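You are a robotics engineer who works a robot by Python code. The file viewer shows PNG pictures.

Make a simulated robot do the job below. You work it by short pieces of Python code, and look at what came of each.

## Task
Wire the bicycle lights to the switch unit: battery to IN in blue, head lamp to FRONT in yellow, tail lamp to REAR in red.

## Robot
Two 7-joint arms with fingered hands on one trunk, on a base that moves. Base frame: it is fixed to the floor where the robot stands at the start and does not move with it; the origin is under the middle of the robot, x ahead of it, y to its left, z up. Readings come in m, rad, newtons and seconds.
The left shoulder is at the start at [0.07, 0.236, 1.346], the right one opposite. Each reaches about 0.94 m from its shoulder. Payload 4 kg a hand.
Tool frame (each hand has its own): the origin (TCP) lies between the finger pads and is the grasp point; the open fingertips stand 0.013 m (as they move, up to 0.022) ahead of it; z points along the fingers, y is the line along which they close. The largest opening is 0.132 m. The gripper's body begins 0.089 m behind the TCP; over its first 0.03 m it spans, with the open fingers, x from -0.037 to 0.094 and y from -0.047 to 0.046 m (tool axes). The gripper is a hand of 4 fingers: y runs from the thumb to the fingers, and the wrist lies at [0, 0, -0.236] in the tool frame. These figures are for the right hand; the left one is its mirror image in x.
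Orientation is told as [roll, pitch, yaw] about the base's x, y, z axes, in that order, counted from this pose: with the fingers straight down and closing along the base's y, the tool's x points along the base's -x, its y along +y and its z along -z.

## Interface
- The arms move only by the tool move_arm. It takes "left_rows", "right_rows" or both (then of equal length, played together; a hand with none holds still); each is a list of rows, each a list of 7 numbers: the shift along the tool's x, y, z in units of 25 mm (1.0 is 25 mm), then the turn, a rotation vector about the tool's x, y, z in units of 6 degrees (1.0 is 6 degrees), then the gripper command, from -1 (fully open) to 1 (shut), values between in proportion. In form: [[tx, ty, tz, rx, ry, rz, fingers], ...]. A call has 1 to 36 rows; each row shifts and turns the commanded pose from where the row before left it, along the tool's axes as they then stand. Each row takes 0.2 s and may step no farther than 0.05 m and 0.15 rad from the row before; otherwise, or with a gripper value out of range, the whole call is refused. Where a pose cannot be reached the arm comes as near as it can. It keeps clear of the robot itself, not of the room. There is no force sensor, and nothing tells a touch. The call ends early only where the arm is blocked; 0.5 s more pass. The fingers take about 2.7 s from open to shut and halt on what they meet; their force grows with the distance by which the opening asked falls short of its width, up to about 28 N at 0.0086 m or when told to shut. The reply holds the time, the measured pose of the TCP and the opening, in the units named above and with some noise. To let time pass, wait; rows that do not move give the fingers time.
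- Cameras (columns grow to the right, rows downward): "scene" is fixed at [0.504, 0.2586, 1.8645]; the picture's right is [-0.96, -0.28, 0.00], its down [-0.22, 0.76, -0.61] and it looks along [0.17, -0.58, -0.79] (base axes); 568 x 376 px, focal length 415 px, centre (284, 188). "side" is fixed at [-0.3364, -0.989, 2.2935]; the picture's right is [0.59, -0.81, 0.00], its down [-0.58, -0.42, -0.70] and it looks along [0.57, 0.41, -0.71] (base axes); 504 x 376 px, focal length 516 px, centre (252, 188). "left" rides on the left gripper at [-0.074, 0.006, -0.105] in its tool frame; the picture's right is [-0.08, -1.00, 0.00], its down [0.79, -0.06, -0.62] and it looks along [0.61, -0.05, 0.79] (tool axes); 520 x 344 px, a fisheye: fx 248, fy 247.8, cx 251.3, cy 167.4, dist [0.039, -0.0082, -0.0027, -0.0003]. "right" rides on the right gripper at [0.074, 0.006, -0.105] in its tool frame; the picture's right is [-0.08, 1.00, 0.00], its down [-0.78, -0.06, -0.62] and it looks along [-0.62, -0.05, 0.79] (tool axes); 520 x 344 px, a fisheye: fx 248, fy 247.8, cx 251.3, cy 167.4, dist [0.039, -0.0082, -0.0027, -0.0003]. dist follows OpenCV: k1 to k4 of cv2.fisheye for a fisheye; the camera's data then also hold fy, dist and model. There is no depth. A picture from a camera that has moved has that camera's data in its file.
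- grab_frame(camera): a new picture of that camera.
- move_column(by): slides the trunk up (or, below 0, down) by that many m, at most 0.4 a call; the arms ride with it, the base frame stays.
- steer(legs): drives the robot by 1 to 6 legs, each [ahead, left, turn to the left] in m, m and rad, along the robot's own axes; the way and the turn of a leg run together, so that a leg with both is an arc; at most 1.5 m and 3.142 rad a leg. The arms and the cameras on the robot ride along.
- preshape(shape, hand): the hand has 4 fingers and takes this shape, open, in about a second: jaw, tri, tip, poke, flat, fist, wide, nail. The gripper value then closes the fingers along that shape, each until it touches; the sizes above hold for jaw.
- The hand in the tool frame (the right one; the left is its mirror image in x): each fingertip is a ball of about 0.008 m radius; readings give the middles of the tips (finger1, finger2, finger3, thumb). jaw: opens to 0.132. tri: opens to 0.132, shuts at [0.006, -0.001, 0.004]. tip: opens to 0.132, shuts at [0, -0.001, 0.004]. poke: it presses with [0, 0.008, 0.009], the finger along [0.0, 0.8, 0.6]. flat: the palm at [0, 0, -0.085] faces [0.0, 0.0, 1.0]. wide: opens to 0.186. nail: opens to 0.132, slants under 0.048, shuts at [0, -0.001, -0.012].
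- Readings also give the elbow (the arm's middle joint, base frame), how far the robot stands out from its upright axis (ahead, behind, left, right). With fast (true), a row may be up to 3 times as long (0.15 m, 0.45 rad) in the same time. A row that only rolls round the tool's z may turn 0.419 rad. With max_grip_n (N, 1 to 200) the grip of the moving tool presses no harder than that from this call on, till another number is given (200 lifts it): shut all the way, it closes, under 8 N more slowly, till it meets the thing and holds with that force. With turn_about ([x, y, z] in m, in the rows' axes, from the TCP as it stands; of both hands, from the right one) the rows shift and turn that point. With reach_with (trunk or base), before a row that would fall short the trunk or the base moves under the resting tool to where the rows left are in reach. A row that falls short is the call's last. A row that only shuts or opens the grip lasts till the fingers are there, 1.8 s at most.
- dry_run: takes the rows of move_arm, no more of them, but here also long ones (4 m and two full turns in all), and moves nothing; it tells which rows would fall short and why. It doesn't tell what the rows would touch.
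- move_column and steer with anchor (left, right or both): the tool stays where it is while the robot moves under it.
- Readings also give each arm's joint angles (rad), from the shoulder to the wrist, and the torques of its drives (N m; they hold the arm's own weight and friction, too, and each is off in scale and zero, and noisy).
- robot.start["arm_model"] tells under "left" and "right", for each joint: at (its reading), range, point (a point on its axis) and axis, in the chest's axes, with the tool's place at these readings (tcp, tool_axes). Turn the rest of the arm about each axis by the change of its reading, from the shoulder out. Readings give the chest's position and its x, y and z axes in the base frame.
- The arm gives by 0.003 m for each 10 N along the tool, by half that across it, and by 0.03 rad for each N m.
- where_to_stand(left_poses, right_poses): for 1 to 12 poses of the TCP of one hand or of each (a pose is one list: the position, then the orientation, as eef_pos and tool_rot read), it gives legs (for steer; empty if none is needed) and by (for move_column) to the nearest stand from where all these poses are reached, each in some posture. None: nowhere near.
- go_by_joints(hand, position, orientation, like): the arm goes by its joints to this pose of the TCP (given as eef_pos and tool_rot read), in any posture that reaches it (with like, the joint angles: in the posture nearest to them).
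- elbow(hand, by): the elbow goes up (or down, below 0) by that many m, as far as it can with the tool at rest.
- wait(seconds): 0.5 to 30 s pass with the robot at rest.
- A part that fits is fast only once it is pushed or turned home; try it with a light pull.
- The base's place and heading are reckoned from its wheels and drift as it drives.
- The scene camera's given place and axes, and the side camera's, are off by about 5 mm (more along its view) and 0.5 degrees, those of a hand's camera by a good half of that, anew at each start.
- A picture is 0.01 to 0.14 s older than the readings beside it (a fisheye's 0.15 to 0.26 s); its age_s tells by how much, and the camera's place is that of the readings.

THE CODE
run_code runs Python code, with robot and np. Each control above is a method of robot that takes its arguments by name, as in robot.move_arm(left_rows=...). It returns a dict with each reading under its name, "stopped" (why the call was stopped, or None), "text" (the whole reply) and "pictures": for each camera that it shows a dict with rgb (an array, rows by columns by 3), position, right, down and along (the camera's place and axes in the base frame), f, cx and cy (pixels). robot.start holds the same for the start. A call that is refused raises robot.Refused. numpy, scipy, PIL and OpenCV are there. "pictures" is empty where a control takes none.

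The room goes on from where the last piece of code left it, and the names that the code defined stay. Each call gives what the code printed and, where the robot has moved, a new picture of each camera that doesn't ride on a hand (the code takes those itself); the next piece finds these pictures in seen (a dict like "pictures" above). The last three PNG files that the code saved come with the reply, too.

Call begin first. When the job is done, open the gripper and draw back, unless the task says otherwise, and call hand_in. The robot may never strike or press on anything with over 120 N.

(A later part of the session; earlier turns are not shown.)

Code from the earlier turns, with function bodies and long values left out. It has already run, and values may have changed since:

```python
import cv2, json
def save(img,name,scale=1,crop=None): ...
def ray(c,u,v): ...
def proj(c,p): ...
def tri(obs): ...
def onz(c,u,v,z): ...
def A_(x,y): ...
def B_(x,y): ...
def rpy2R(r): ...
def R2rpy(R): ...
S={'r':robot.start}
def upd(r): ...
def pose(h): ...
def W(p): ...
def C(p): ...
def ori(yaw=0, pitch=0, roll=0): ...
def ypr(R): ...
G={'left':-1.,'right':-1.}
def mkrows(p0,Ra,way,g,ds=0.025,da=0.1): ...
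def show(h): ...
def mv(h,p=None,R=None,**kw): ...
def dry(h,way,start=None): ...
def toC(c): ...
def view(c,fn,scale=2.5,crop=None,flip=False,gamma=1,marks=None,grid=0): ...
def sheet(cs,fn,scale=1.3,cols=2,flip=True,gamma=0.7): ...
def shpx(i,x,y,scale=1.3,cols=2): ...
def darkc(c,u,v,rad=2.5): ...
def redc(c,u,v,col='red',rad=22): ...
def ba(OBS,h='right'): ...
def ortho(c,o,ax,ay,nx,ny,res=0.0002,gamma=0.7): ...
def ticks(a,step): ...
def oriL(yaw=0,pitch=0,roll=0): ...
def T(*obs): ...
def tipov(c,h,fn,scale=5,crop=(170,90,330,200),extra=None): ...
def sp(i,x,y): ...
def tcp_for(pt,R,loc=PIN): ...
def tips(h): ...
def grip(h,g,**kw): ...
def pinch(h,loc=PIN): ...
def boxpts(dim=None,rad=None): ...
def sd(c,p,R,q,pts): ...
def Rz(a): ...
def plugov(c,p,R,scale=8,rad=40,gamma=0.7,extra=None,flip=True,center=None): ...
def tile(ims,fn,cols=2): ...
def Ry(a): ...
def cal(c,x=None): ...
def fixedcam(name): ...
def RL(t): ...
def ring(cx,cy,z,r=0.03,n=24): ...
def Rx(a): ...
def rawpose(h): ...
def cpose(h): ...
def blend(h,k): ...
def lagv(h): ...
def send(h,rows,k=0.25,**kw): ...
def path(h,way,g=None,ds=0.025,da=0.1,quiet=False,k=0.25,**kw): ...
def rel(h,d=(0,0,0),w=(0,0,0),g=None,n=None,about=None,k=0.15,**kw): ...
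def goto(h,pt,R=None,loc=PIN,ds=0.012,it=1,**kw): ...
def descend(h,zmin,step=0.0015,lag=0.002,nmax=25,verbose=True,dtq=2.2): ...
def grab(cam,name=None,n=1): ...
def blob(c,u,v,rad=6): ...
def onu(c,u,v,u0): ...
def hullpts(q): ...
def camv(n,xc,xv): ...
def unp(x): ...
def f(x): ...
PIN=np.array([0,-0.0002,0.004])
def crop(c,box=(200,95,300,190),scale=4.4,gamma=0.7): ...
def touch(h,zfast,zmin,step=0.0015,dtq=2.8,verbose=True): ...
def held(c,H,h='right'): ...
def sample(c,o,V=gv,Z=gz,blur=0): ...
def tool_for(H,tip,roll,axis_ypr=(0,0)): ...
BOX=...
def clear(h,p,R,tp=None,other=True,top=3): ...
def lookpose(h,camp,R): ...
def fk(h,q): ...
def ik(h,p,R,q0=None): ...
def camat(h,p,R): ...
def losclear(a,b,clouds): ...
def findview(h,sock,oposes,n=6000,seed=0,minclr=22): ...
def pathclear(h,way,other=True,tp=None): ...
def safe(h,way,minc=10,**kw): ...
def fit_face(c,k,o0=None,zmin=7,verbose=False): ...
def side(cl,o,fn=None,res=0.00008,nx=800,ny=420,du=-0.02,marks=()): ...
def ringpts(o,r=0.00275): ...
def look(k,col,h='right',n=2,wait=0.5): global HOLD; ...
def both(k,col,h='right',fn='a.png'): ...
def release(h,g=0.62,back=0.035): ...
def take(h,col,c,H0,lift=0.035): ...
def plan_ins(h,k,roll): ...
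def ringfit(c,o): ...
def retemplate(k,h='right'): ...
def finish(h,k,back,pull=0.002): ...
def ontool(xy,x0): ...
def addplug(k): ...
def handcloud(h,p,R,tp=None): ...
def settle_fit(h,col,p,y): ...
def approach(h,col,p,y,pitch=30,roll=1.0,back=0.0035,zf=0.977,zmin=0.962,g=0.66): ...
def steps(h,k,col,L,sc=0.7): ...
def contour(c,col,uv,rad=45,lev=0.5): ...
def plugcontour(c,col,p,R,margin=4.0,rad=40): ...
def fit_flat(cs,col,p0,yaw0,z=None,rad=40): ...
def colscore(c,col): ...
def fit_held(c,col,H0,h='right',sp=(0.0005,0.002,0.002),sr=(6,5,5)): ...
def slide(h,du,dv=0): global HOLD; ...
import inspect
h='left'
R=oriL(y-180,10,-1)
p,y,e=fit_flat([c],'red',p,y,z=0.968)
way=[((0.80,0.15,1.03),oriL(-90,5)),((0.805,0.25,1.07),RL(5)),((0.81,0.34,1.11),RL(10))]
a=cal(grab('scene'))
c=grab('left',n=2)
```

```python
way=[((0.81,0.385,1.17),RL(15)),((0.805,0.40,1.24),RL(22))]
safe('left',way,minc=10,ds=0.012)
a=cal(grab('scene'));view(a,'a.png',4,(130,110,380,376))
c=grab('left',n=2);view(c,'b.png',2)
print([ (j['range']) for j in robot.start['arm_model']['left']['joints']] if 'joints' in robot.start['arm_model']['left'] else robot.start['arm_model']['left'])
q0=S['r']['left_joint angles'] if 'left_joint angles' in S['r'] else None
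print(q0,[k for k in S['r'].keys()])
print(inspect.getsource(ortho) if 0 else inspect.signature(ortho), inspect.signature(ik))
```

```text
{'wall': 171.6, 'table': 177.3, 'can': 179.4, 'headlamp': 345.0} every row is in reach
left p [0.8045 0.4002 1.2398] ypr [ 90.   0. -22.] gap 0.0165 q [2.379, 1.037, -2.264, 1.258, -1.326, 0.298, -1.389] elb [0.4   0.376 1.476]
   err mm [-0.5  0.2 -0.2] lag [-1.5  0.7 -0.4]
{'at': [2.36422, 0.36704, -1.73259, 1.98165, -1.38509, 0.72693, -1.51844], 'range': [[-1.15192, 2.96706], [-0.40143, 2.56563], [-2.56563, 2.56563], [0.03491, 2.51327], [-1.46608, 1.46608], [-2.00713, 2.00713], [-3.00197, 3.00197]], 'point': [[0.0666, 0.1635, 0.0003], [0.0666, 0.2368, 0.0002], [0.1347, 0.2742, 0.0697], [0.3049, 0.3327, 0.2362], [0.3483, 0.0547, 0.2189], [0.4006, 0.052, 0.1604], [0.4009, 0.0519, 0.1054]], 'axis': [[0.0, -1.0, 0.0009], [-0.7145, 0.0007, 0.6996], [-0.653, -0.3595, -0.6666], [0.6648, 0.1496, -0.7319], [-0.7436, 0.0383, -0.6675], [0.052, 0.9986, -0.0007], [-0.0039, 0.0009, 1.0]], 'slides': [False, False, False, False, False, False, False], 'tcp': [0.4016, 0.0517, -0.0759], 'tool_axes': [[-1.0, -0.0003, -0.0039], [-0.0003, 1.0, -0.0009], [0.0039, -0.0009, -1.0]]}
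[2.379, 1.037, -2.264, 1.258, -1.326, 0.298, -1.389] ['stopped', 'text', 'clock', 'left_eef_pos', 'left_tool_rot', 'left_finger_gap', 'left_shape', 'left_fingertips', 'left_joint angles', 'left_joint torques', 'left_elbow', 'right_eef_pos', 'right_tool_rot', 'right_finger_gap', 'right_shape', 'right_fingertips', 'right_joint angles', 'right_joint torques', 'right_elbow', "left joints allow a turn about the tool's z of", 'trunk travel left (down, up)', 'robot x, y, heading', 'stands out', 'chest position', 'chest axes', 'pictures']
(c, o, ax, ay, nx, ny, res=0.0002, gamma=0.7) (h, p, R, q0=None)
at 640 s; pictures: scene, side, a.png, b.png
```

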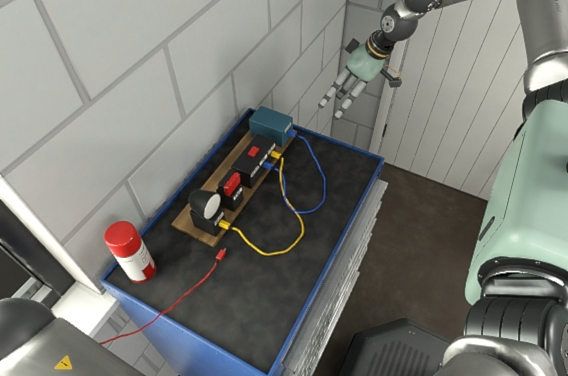

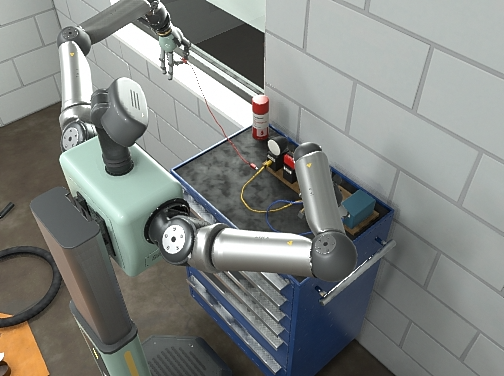

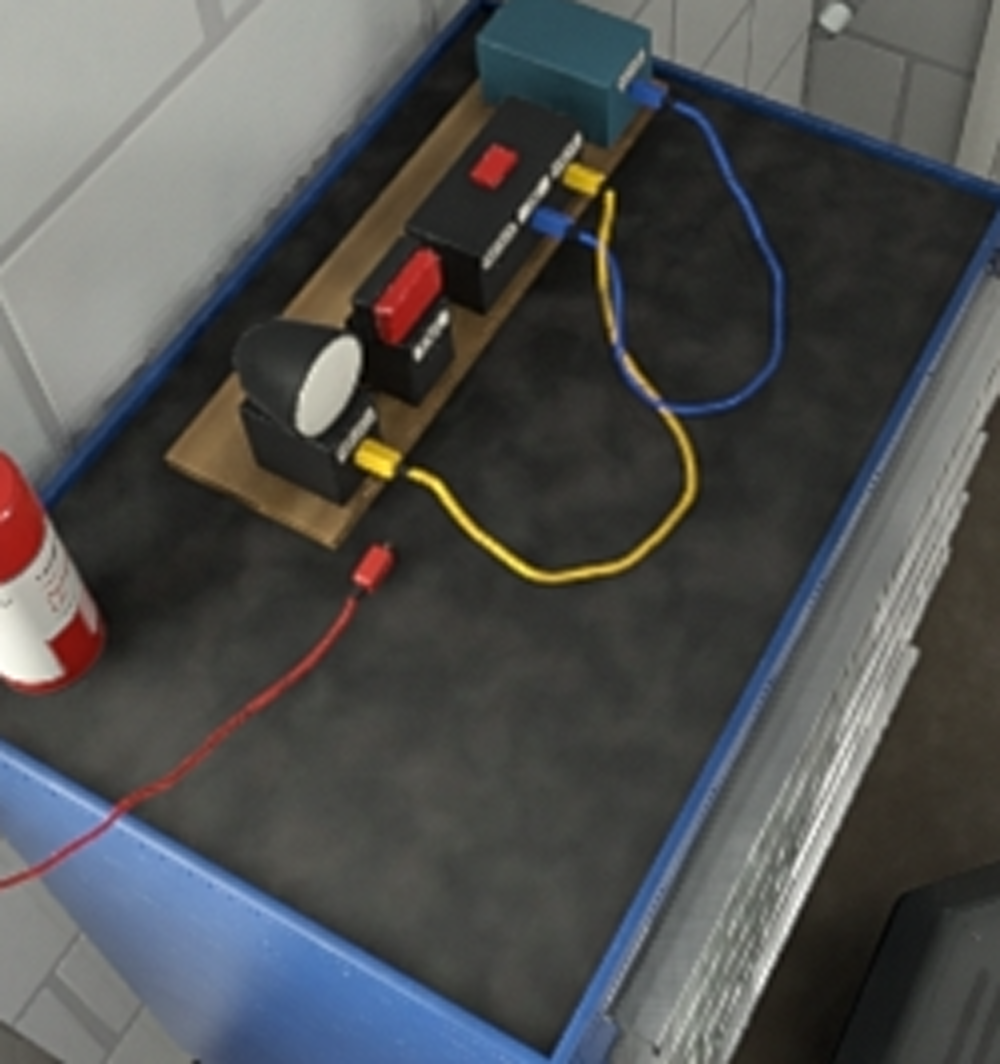

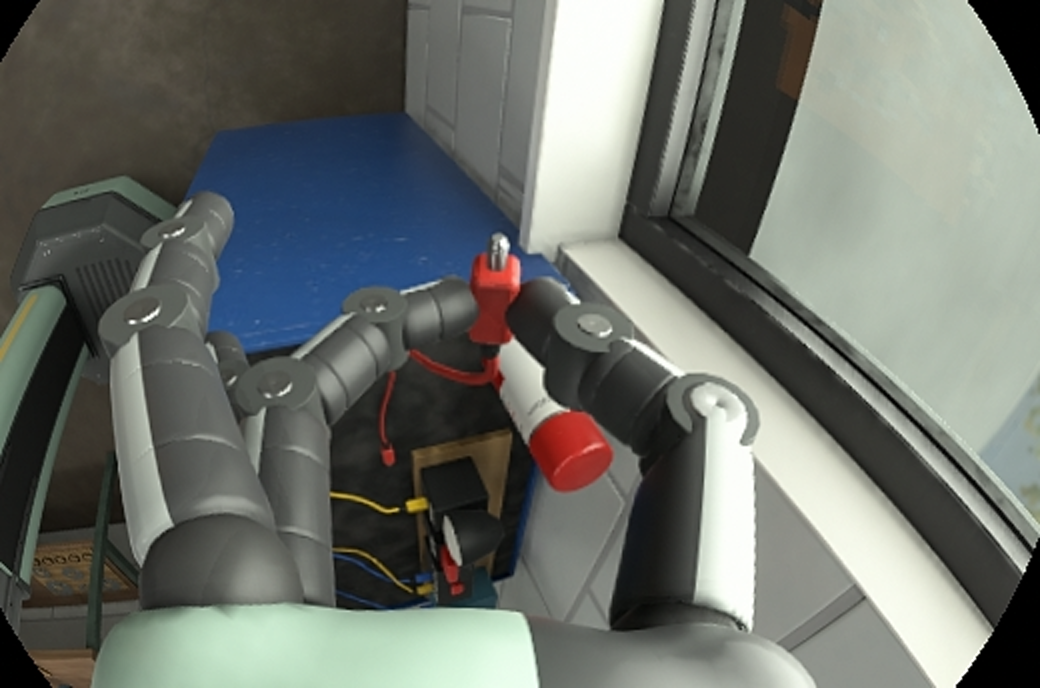

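```python
q0=np.array(S['r']['left_joint angles'])
for P,R,n in [((0.72,0.39,1.26),RL(22),'a'),((0.62,0.37,1.28),RL(22),'b'),((0.62,0.37,1.28),RL(10),'b10'),((0.62,0.37,1.28),RL(0),'b0'),((0.62,0.40,1.24),RL(10),'c')]:
    q,e=ik('left',np.array(P),R,q0);print(n,q.round(2),round(e,3))
for yaw in(-90,-120,-150,-180,-200):
    for P in[(0.60,0.08,1.12),(0.62,0.13,1.03),(0.75,0.13,0.97)]:
        q,e=ik('left',np.array(P),oriL(yaw,0),q0);print(yaw,P,q.round(2),round(e,3))
for yaw in(-90,-60,0,30,60,90,120):
    q,e=ik('left',np.array((0.74,0.10,0.97)),oriL(yaw,30),[1.8,0.6,-2.1,1.3,-1.1,0.4,0.5]);print('pick',yaw,q.round(2),round(e,3))
def top(c=None,fn='a.png',res=0.0006,z=0.965,marks=()):
    c=c or cal(grab('scene',n=2))
    us=np.arange(0.98,0.55,-res);vs=np.arange(0.22,-0.50,-res)
    V,U=np.meshgrid(vs,us);P=np.stack([U,V,np.full_like(U,z)],-1).reshape(-1,3);uv=proj(c,P).reshape(U.shape+(2,)).astype(np.float32)
    im=cv2.remap(np.clip(c['rgb'],0,255).astype(np.uint8),uv[...,0],uv[...,1],cv2.INTER_CUBIC)
    im=(255*(im/255)**0.75).astype(np.uint8).copy()
    f=lambda u,v:(int(round((0.22-v)/res)),int(round((0.98-u)/res)))
    for u in np.arange(0.6,0.96,0.05):
        cv2.putText(im,'%.2f'%u,(2,f(u,0)[1]+4),0,0.45,(0,255,0),1)
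        for v in np.arange(-0.45,0.21,0.05):cv2.circle(im,f(u,v),1,(0,255,0),-1)
    for v in np.arange(-0.45,0.21,0.05):cv2.putText(im,'%.2f'%v,(f(0,v)[0]-18,im.shape[0]-5),0,0.45,(0,255,0),1)
    cv2.circle(im,f(0.711,-0.189),int(0.031/res),(255,0,255),1)
    for m in marks:cv2.circle(im,f(*m[:2]),4,(0,255,255),1)
    from PIL import Image as _I;_I.fromarray(im).save(fn)
top()
```

```text
a [ 2.75  1.19 -2.49  1.59 -1.39  0.26 -1.27] 0.904
b [ 2.84  1.29 -2.49  1.78 -1.39  0.25 -1.15] 9.926
b10 [ 2.76  1.19 -2.49  1.72 -1.39  0.34 -1.15] 10.86
b0 [ 2.69  1.13 -2.49  1.67 -1.39  0.41 -1.14] 12.169
c [ 2.67  1.26 -2.49  1.62 -1.39  0.28 -1.29] 10.198
-90 (0.6, 0.08, 1.12) [ 2.21  0.82 -2.05  2.24 -1.31  0.33 -0.21] 0.0
-90 (0.62, 0.13, 1.03) [ 1.94  0.94 -2.06  2.13 -1.3   0.09 -0.42] 0.001
-90 (0.75, 0.13, 0.97) [ 1.79  0.66 -2.14  1.56 -1.14  0.18 -0.68] 0.0
-120 (0.6, 0.08, 1.12) [ 2.22  0.81 -2.07  2.24 -1.3   0.33 -0.73] 0.0
-120 (0.62, 0.13, 1.03) [ 1.93  0.94 -2.05  2.13 -1.31  0.08 -0.95] 0.001
-120 (0.75, 0.13, 0.97) [ 1.81  0.65 -2.18  1.56 -1.11  0.19 -1.19] 0.0
-150 (0.6, 0.08, 1.12) [ 2.22  0.81 -2.07  2.24 -1.3   0.33 -1.25] 0.0
-150 (0.62, 0.13, 1.03) [ 1.98  0.92 -2.12  2.13 -1.27  0.1  -1.46] 0.001
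-150 (0.75, 0.13, 0.97) [ 1.83  0.64 -2.21  1.57 -1.09  0.21 -1.71] 0.0
-180 (0.6, 0.08, 1.12) [ 2.22  0.81 -2.06  2.24 -1.3   0.33 -1.78] 0.0
-180 (0.62, 0.13, 1.03) [ 1.96  0.93 -2.09  2.13 -1.28  0.09 -1.99] 0.001
-180 (0.75, 0.13, 0.97) [ 1.87  0.61 -2.29  1.58 -1.03  0.24 -2.2 ] 0.0
-200 (0.6, 0.08, 1.12) [ 2.22  0.81 -2.08  2.24 -1.29  0.33 -2.13] 0.0
-200 (0.62, 0.13, 1.03) [ 2.05  0.9  -2.21  2.14 -1.21  0.12 -2.33] 0.0
-200 (0.75, 0.13, 0.97) [ 1.9   0.59 -2.34  1.59 -0.99  0.26 -2.53] 0.0
pick -90 [ 1.86  0.83 -2.39  1.59 -0.57  0.55 -0.7 ] 0.0
pick -60 [ 1.76  1.03 -2.18  1.82 -0.61  0.13 -0.26] 0.0
pick 0 [ 1.72  0.88 -2.11  2.05 -0.89 -0.57  1.04] 0.0
pick 30 [ 1.74  0.58 -2.13  1.95 -1.24 -0.53  1.89] 0.0
pick 60 [ 1.77  0.34 -2.2   1.73 -1.39 -0.25  2.43] 0.0
pick 90 [ 1.79  0.16 -2.33  1.44 -1.39  0.13  2.77] 0.0
pick 120 [ 1.75  0.04 -2.49  1.08 -1.39  0.56  2.92] 1.202
at 640 s; pictures: a.png
```

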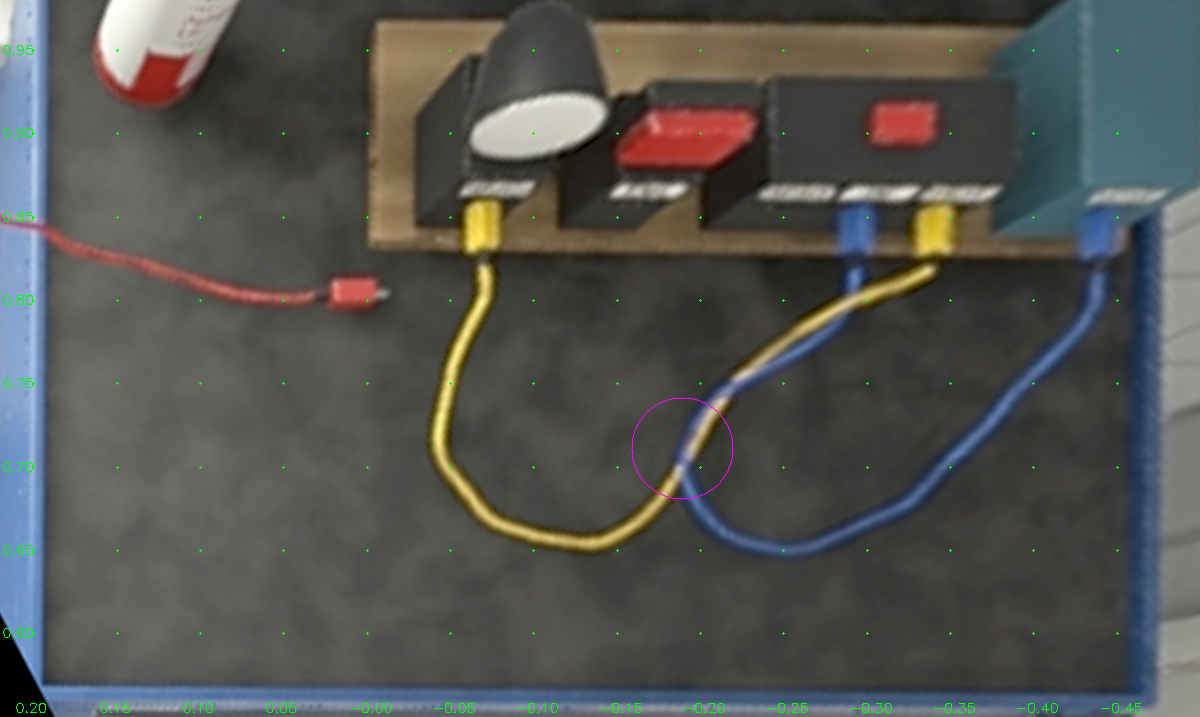

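```python
way=[((0.82,0.36,1.32),RL(35)),((0.83,0.28,1.41),RL(48)),((0.835,0.19,1.455),RL(55))]
way2=[((0.75,0.15,1.455),RL(60)),((0.67,0.13,1.42),RL(60)),((0.61,0.10,1.34),RL(50)),((0.585,0.08,1.23),RL(30)),((0.585,0.11,1.12),Ry(np.radians(0))@oriL(-120,0) if 0 else oriL(-120,0)),((0.63,0.145,1.03),oriL(-155,0)),((0.74,0.145,0.985),oriL(-180,0))]
q=q0.copy()
for P,R in way+way2:
    q,e=ik('left',np.array(P),R,q);print(P,q.round(2),round(e,2))
p_,R_=cpose('left');print(robot.dry_run(left_rows=mkrows(p_,R_,way+way2,1,0.15,0.4))['text'][:600])
safe('left',way,minc=10,ds=0.012)
upd(robot.wait(seconds=1));top()
c=grab('left',n=2);view(c,'b.png',2)
```

```text
(0.82, 0.36, 1.32) [ 2.5   1.1  -2.17  1.45 -1.28  0.18 -1.24] 0.0
(0.83, 0.28, 1.41) [ 2.58  1.07 -2.06  1.65 -1.23  0.05 -1.01] 0.0
(0.835, 0.19, 1.455) [ 2.59  0.95 -1.99  1.77 -1.2  -0.04 -0.77] 0.0
(0.75, 0.15, 1.455) [ 2.71  1.05 -1.92  2.14 -1.32 -0.1  -0.5 ] 0.0
(0.67, 0.13, 1.42) [ 2.89  1.1  -1.95  2.43 -1.39 -0.01 -0.26] 0.5
(0.61, 0.1, 1.34) [ 2.87  0.97 -1.97  2.43 -1.39  0.29 -0.15] 4.35
(0.585, 0.08, 1.23) [ 2.52  0.89 -1.91  2.43 -1.39  0.32 -0.06] 4.09
(0.585, 0.11, 1.12) [ 2.26  0.91 -2.1   2.3  -1.33  0.32 -0.79] 0.0
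(0.63, 0.145, 1.03) [ 2.06  0.91 -2.23  2.09 -1.21  0.13 -1.6 ] 0.0
(0.74, 0.145, 0.985) [ 1.93  0.66 -2.32  1.64 -1.04  0.25 -2.21] 0.0
left hand would fall short: row 6, 7, 8, 9 (row 6: joint 4, 5 at its end (1 is at the shoulder); short by 0.082 m and 0.14 rad; another posture of the arm reaches the last pose; with reach_with the robot looks for a place from which the rows are in reach)
left fingertips at the last pose, as now bent (base frame): [[0.793, 0.058, 0.982], [0.756, -0.004, 0.983], [0.75, 0.075, 0.984], [0.751, -0.027, 0.983]]
{'wall': 175.6, 'can': 254.1, 'table': 298.8, 'headlamp': 334.8} every row is in reach
left p [0.8349 0.1905 1.4553] ypr [ 90.   0. -55.] gap 0.0156 q [2.608, 0.967, -1.998, 1.785, -1.204, -0.035, -0.77] elb [0.376 0.359 1.532]
   err mm [-0.1  0.5  0.3] lag [-0.2  1.5  0.7]
at 647 s; pictures: scene, side, a.png, b.png
```

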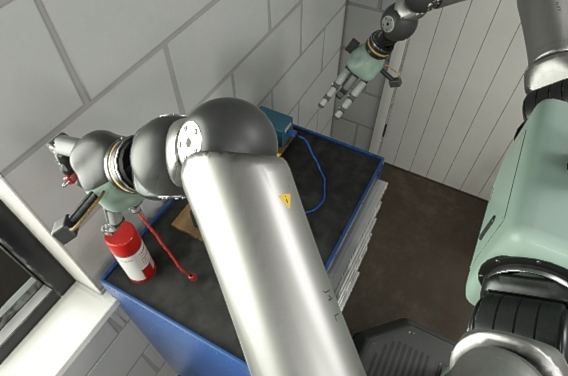

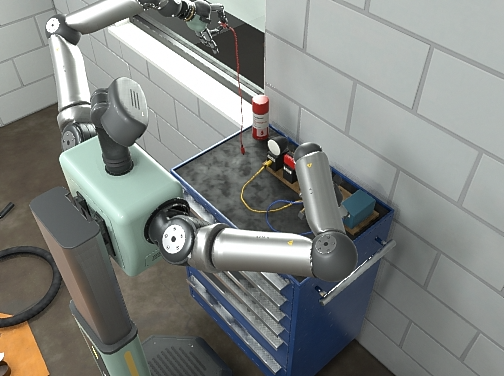

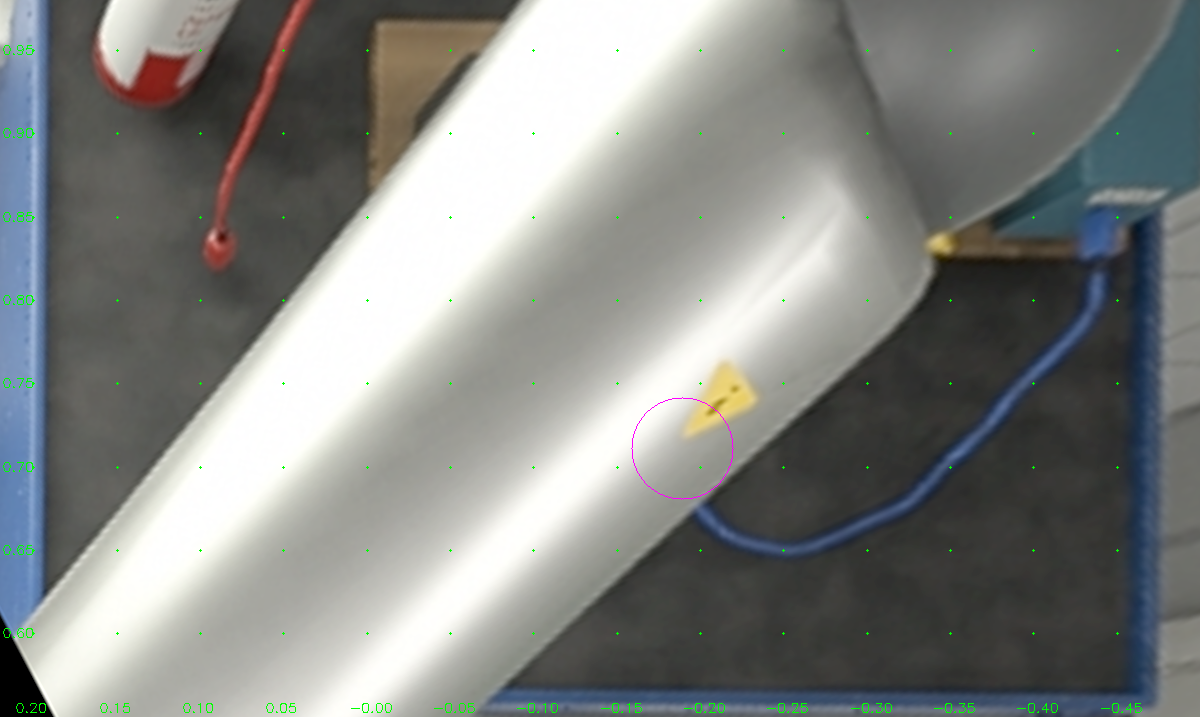

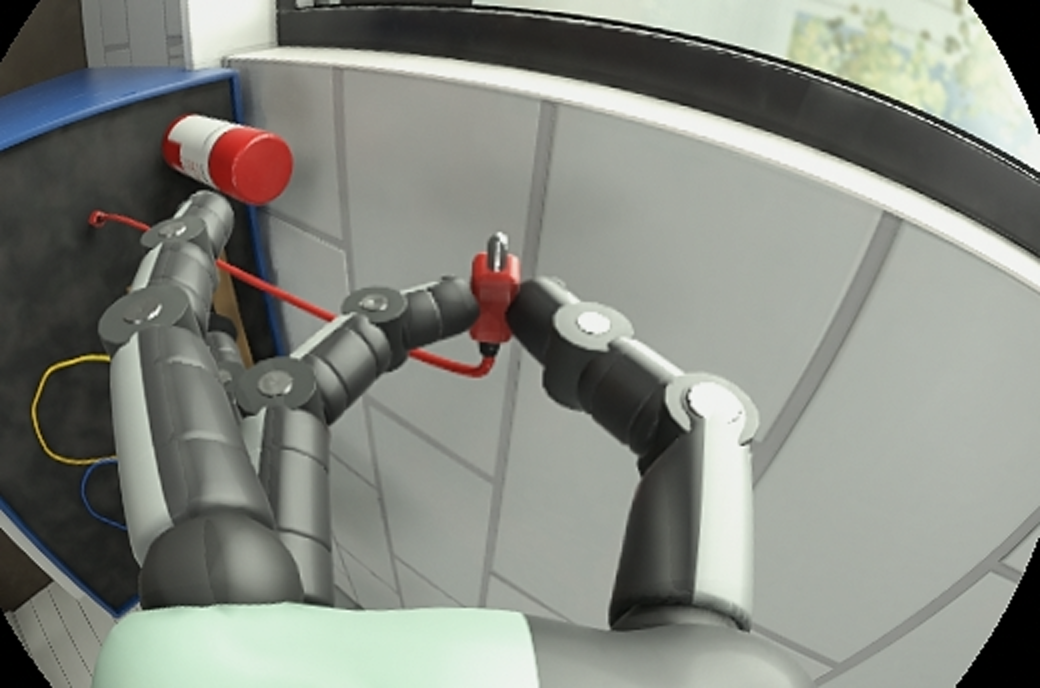

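```python
way2=[((0.76,0.15,1.45),RL(55)),((0.70,0.12,1.41),RL(50)),((0.66,0.09,1.33),RL(35)),((0.625,0.07,1.24),RL(15))]
q=np.array(S['r']['left_joint angles'])
for P,R in way2:
    q,e=ik('left',np.array(P),R,q);print(P,q.round(2),round(e,2))
safe('left',way2,minc=10,ds=0.012)
upd(robot.wait(seconds=1));view(cal(grab('side',n=2)),'a.png',4,(150,80,360,260))
c=grab('left',n=2);view(c,'b.png',2)
```

```text
(0.76, 0.15, 1.45) [ 2.69  1.   -1.93  2.05 -1.33 -0.03 -0.54] 0.0
(0.7, 0.12, 1.41) [ 2.77  0.99 -1.94  2.26 -1.39  0.08 -0.33] 0.0
(0.66, 0.09, 1.33) [ 2.69  0.91 -1.95  2.33 -1.38  0.24 -0.19] 0.0
(0.625, 0.07, 1.24) [ 2.52  0.82 -2.01  2.29 -1.33  0.4  -0.15] 0.0
{'wall': 181.9, 'table': 246.4, 'headlamp': 246.5, 'can': 271.9} every row is in reach
left p [0.6248 0.0696 1.2403] ypr [ 89.9  -0.  -15. ] gap 0.0154 q [2.564, 0.82, -2.039, 2.313, -1.309, 0.412, -0.141] elb [0.4   0.327 1.558]
   err mm [-0.2 -0.4  0.3] lag [-0.6 -1.1  0.8]
at 655 s; pictures: scene, side, a.png, b.png
```

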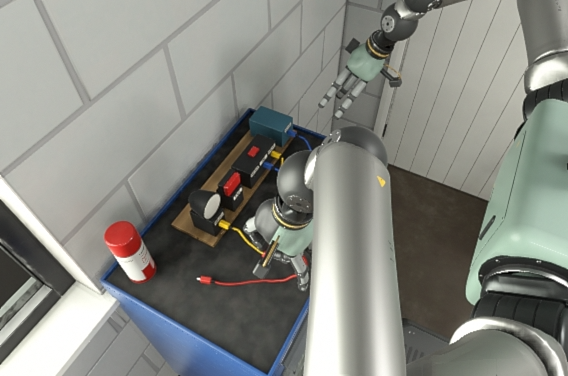

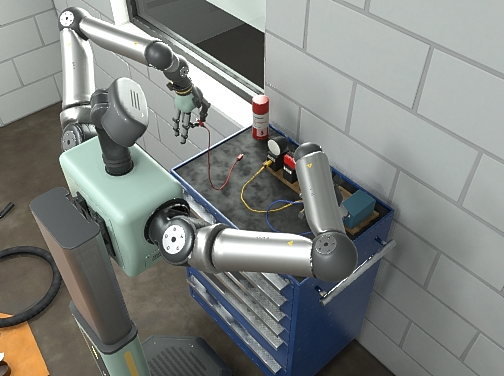

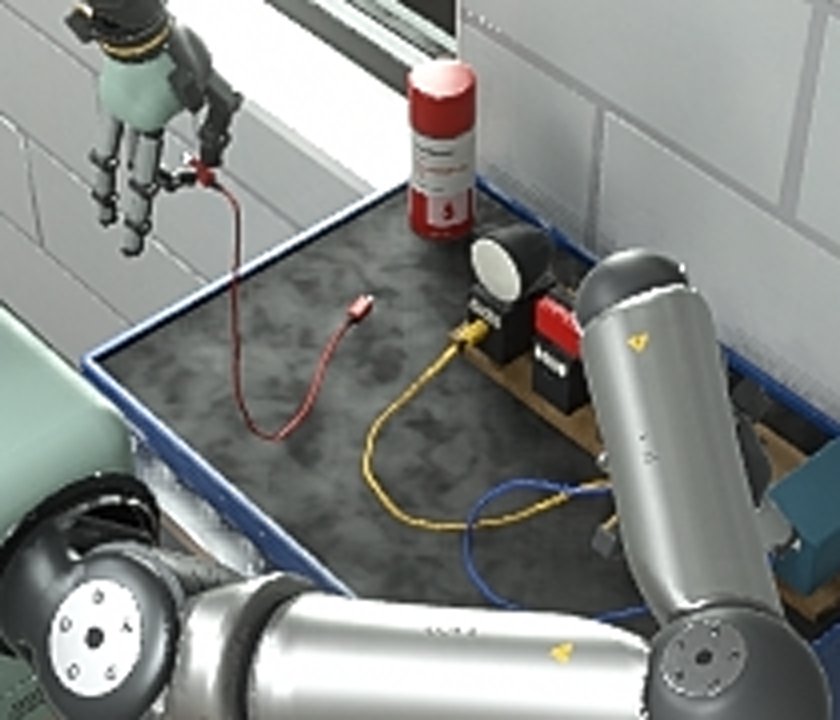

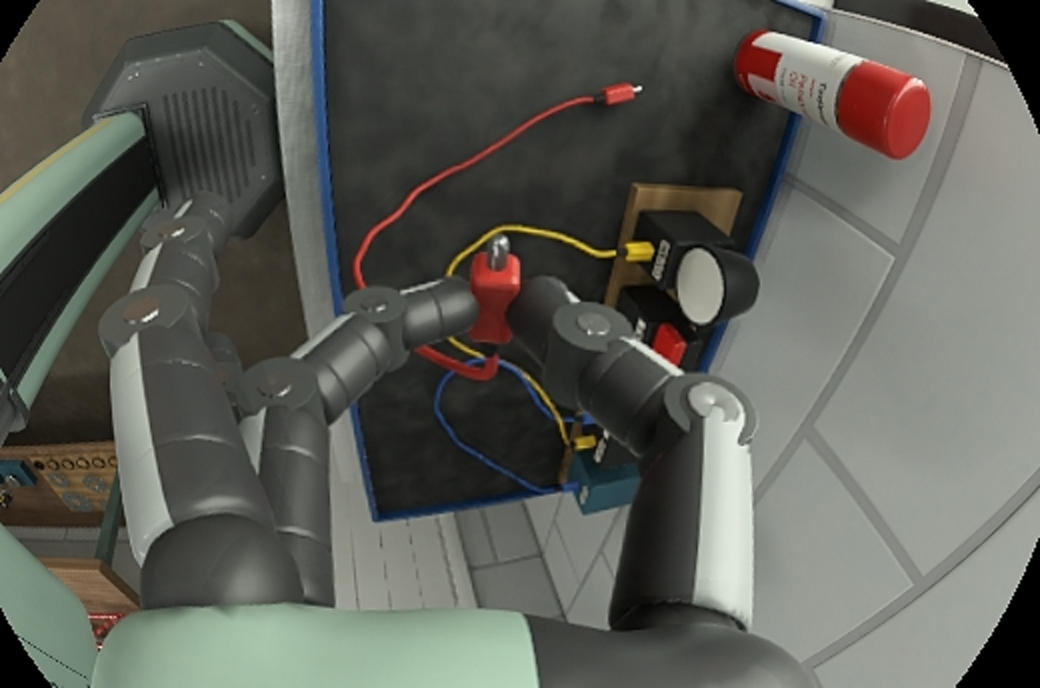

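```python
way3=[((0.625,0.095,1.15),oriL(-105,0)),((0.655,0.13,1.06),oriL(-140,3)),((0.735,0.14,1.0),oriL(-172,8))]
safe('left',way3,minc=10,ds=0.012)
upd(robot.wait(seconds=0.5));view(cal(grab('side',n=2)),'a.png',4,(150,80,360,260))
c=grab('left',n=2);view(c,'b.png',2);top(fn='c.png')
```

```text
{'table': 26.6, 'can': 67.5, 'cabHEAD': 129.8, 'headlamp': 130.0} every row is in reach
left p [0.7344 0.1398 0.9999] ypr [ 8.  -7.9  0. ] gap 0.0154 q [1.885, 0.63, -2.231, 1.518, -1.189, 0.387, -2.157] elb [0.535 0.276 1.422]
   err mm [-0.6 -0.2 -0.1] lag [-1.7 -0.5 -0.1]
at 661 s; pictures: scene, side, a.png, b.png, c.png
```

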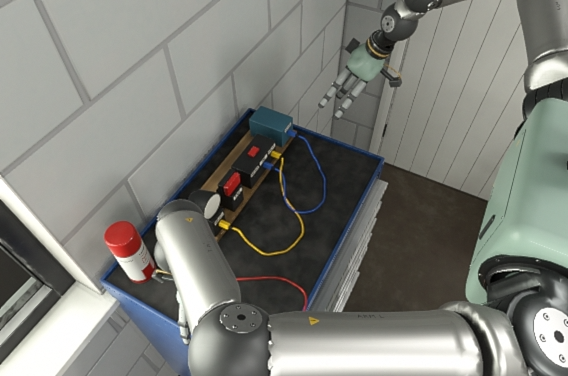

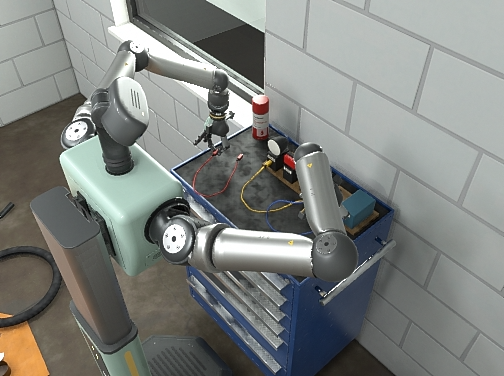

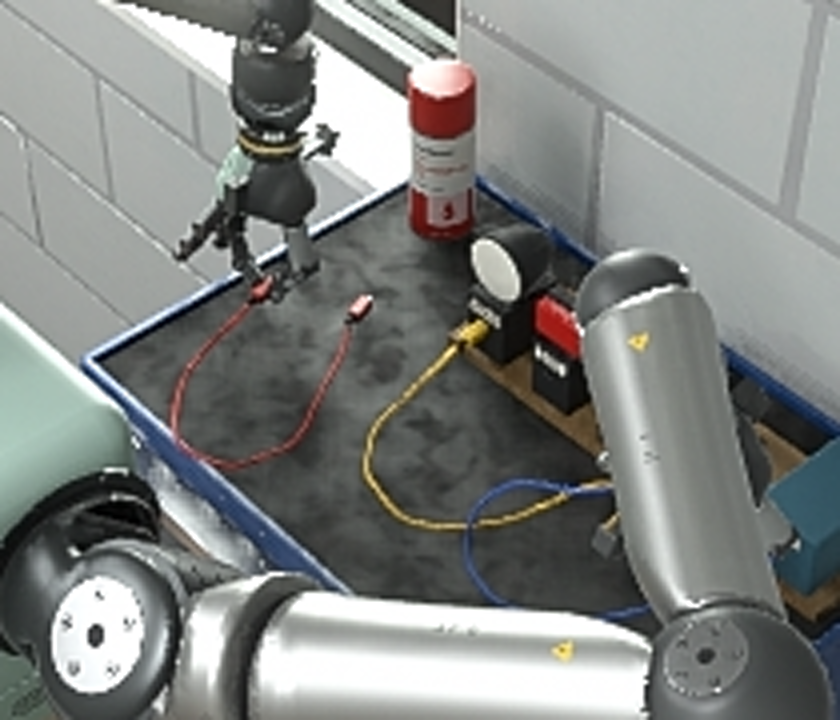

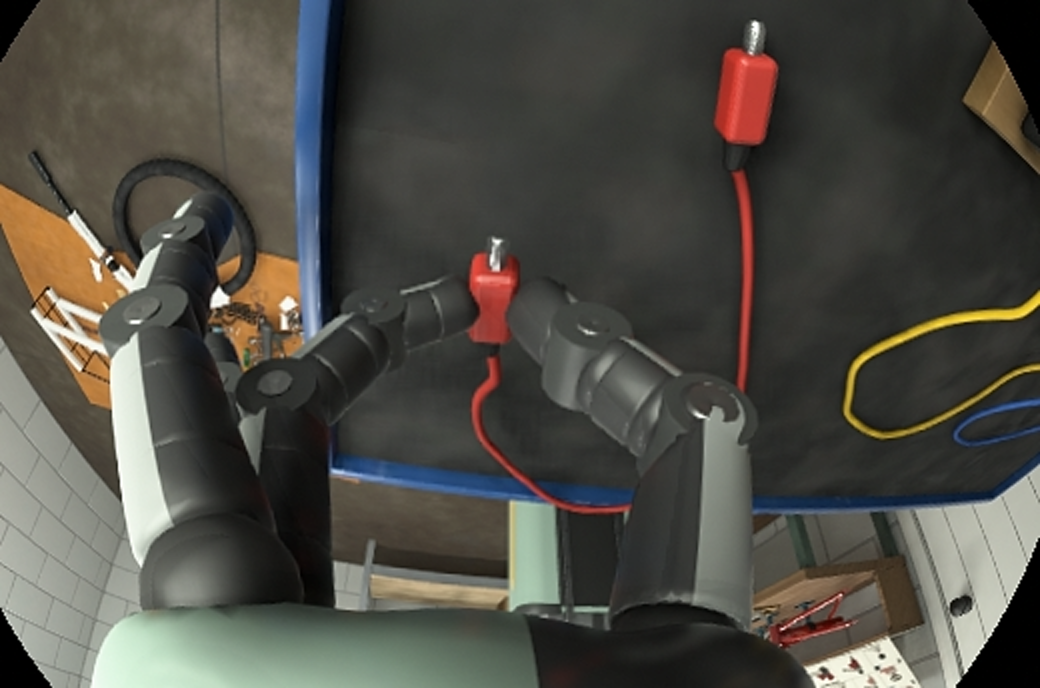

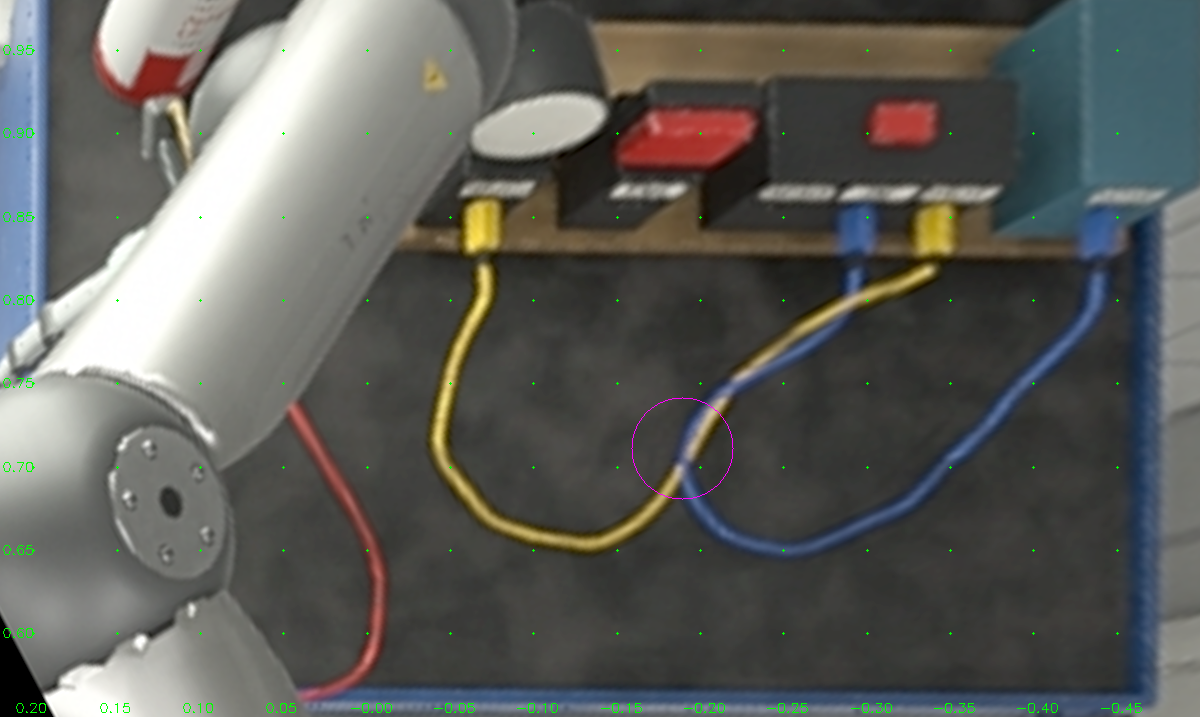

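```python
R=oriL(-178,10,-1)
ok=safe('left',[(tcp_for(np.array((0.765,0.135,0.985)),R,PIN),R)],minc=5,ds=0.008)
if ok:
    touch('left',0.977,0.969)
    grip('left',0.76);grip('left',0.66);upd(robot.wait(seconds=0.8))
    rel('left',(0,0,0.03),n=5,k=0.2);rel('left',(-0.02,0,0.05),n=4,k=0.2)
    c=grab('left',n=2);view(c,'b.png',2)
    view(cal(grab('side',n=2)),'a.png',4,(150,80,360,260))
```

```text
{'table': 15.3, 'can': 31.9, 'board': 108.1, 'headlamp': 109.5} every row is in reach
left p [0.766  0.1349 0.989 ] ypr [ 2.  -9.9  1.1] gap 0.0154 q [1.833, 0.475, -2.286, 1.292, -1.194, 0.489, -2.339] elb [0.565 0.227 1.412]
   err mm [ 0.3 -0.2  0. ] lag [ 0.9 -0.7  0. ]
z 0.9756 lag -1.0 dq -1.1 | z 0.9741 lag 0.2 dq -0.2 | z 0.9726 lag -0.7 dq 0.0 | z 0.9711 lag 0.1 dq -0.1 | z 0.9696 lag 1.0 dq -1.4 | z 0.9681 lag 2.3 dq -1.5
at 672 s; pictures: scene, side, b.png, a.png
```

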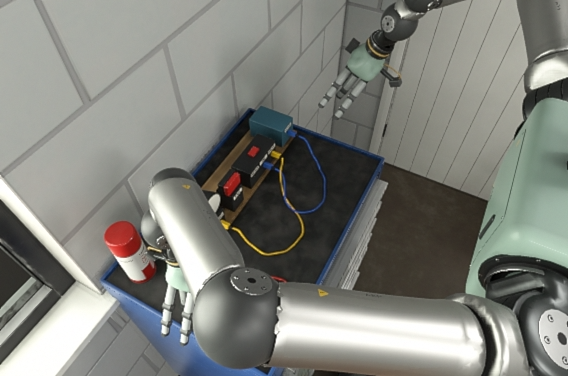

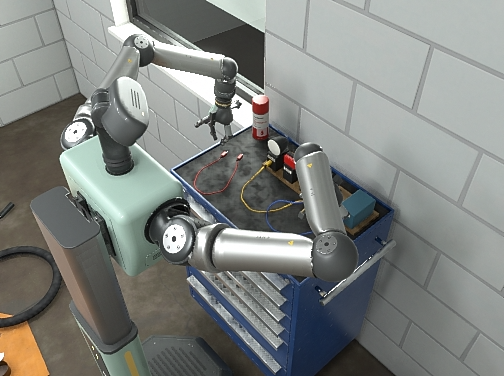

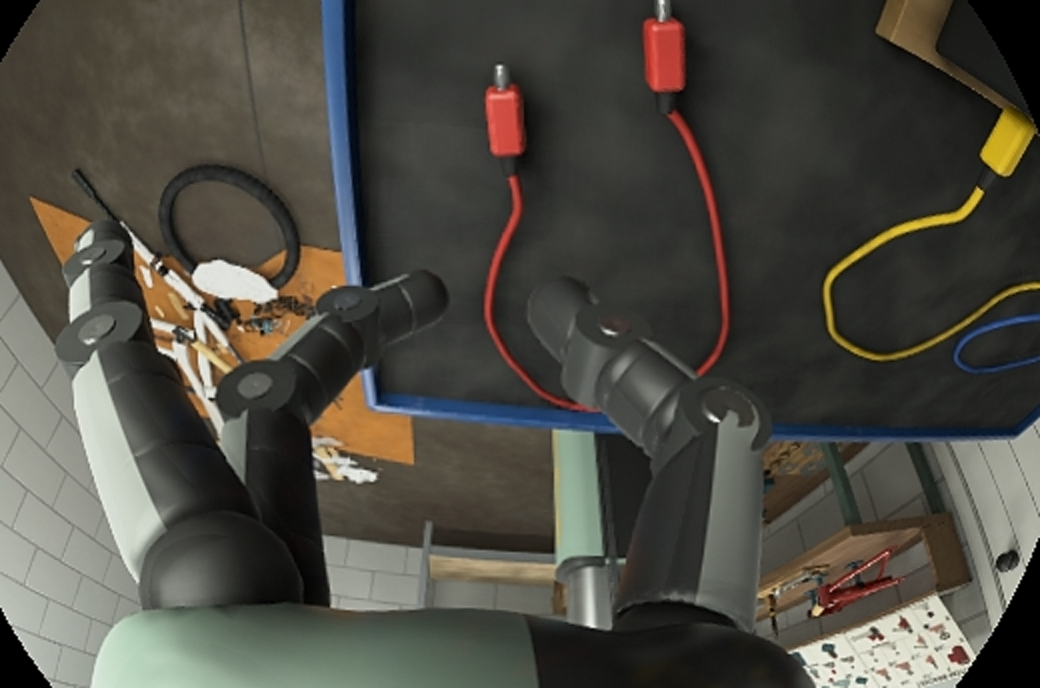

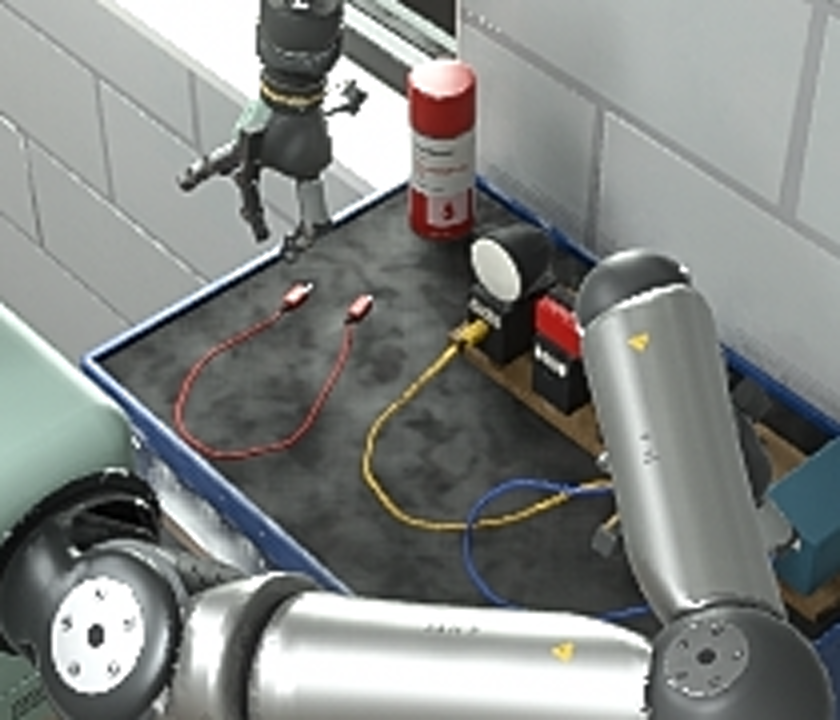

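```python
safe('left',[((0.72,0.16,1.12),oriL(-130,8)),((0.70,0.30,1.18),oriL(-60,20))],minc=10)
grip('right',0.74)
R=ori(65,12,5)
st=np.array((0.730,-0.168,1.0))
ok=safe('right',[((0.70,-0.30,1.12),ori(35,20)),(tcp_for(st+(0,0,0.05),R,PIN),R),(tcp_for(st,R,PIN),R)],minc=8,ds=0.015)
print(tips('right'))
c=grab('right',n=2);view(c,'b.png',2,flip=True);top()
```

```text
{'can': 55.8, 'table': 82.5, 'headlamp': 121.7, 'head': 138.6} every row is in reach
left p [0.7002 0.3003 1.1796] ypr [120. -20.   0.] gap 0.0233 q [2.328, 1.25, -2.147, 1.6, -1.445, 0.461, -0.688] elb [0.361 0.413 1.427]
   err mm [ 0.2  0.3 -0.4] lag [ 0.6  0.8 -1.2]
{'table': 27.4, 'switch': 51.1, 'cabIN': 53.5, 'plugIN': 57.0} every row is in reach
right p [ 0.7299 -0.1689  1.0037] ypr [65. 12.  5.] gap 0.0178 q [1.836, 0.332, -2.082, 1.648, -0.901, 0.264, 0.211] elb [ 0.582 -0.465  1.421]
   err mm [ 0.1 -0.1 -0.2] lag [ 0.3 -0.2 -0.7]
[[ 0.627  -0.1498  1.0191]
 [ 0.716  -0.1622  0.9996]
 [ 0.6448 -0.1095  1.0295]
 [ 0.7463 -0.1755  0.9987]]
at 684 s; pictures: scene, side, b.png, a.png
```

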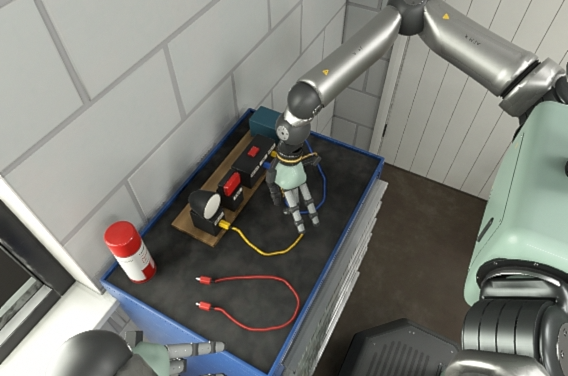

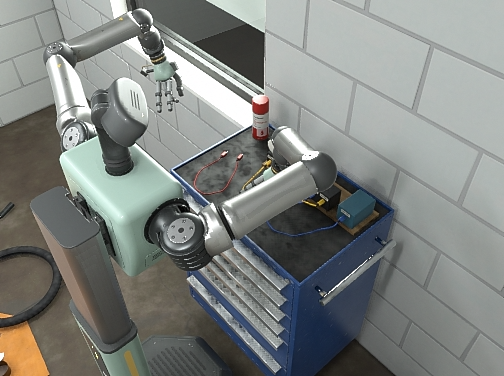

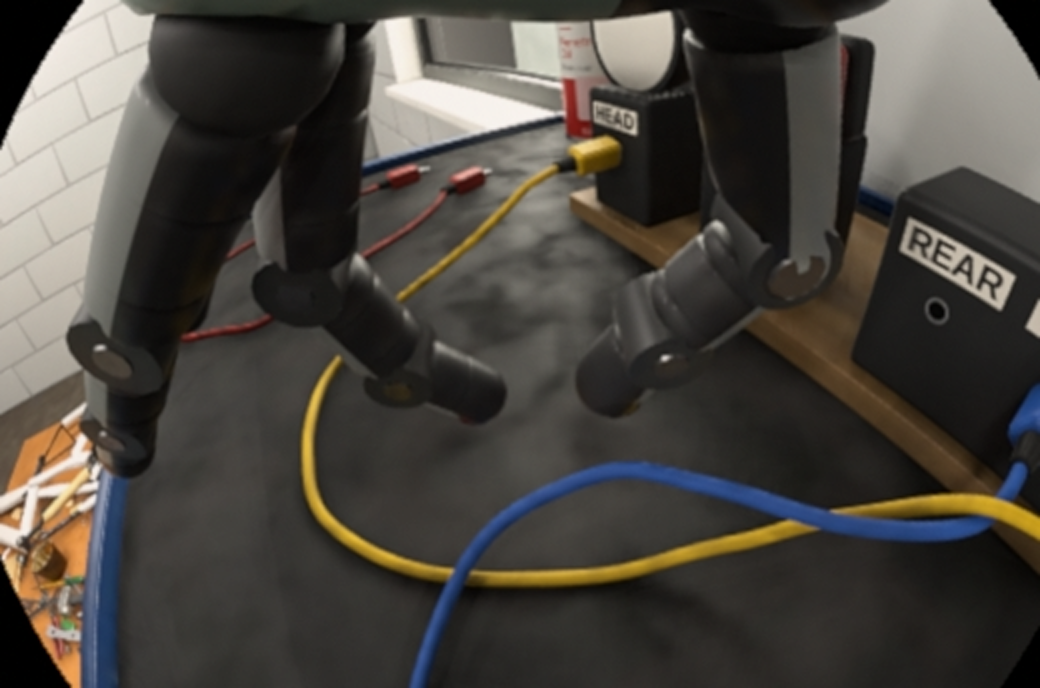

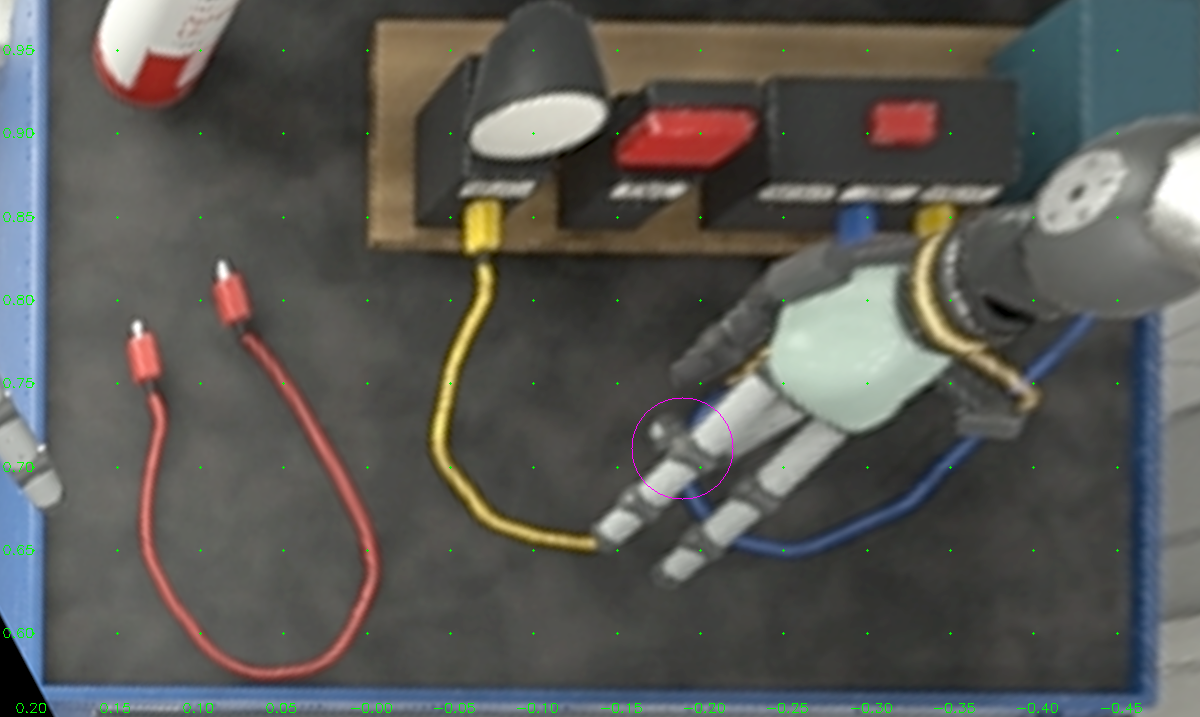

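```python
R=ori(65,12,3)
goto('right',np.array((0.738,-0.148,0.995)),R)
c0=grab('right',n=2)
touch('right',0.977,0.966)
print(tips('right'))
rel('right',(0,0,0.0015),k=0);print(lagv('right'))
ims=[]
fl=lambda c:(255*(np.clip(c['rgb'][::-1,::-1],0,255)/255)**.7).astype(np.uint8)
ims.append(fl(c0));ims.append(fl(grab('right',n=1)))
for i in range(2):
    rel('right',(-0.012,-0.028,0),n=5,k=0);print(pinch('right'),lagv('right').round(1),S['r']['right_joint torques'][:2]);ims.append(fl(grab('right',n=1)))
tile(ims,'a.png',2)
```

```text
z 0.9757 lag 0.5 dq 0.1 | z 0.9742 lag 0.2 dq 0.1 | z 0.9727 lag 0.0 dq 0.2 | z 0.9712 lag 1.2 dq -1.0 | z 0.9697 lag 2.3 dq -4.1
[[ 0.6335 -0.1286  0.9856]
 [ 0.7229 -0.1419  0.969 ]
 [ 0.6512 -0.0883  0.9959]
 [ 0.7531 -0.1554  0.9693]]
[ 0.1431 -0.6181  0.4367]
[ 0.7255 -0.1761  0.9712] [0.2 1.5 0.7] [28.43, 0.3]
[ 0.7135 -0.2041  0.9712] [0.3 2.  1.9] [26.24, 0.58]
at 692 s; pictures: scene, side, a.png
```

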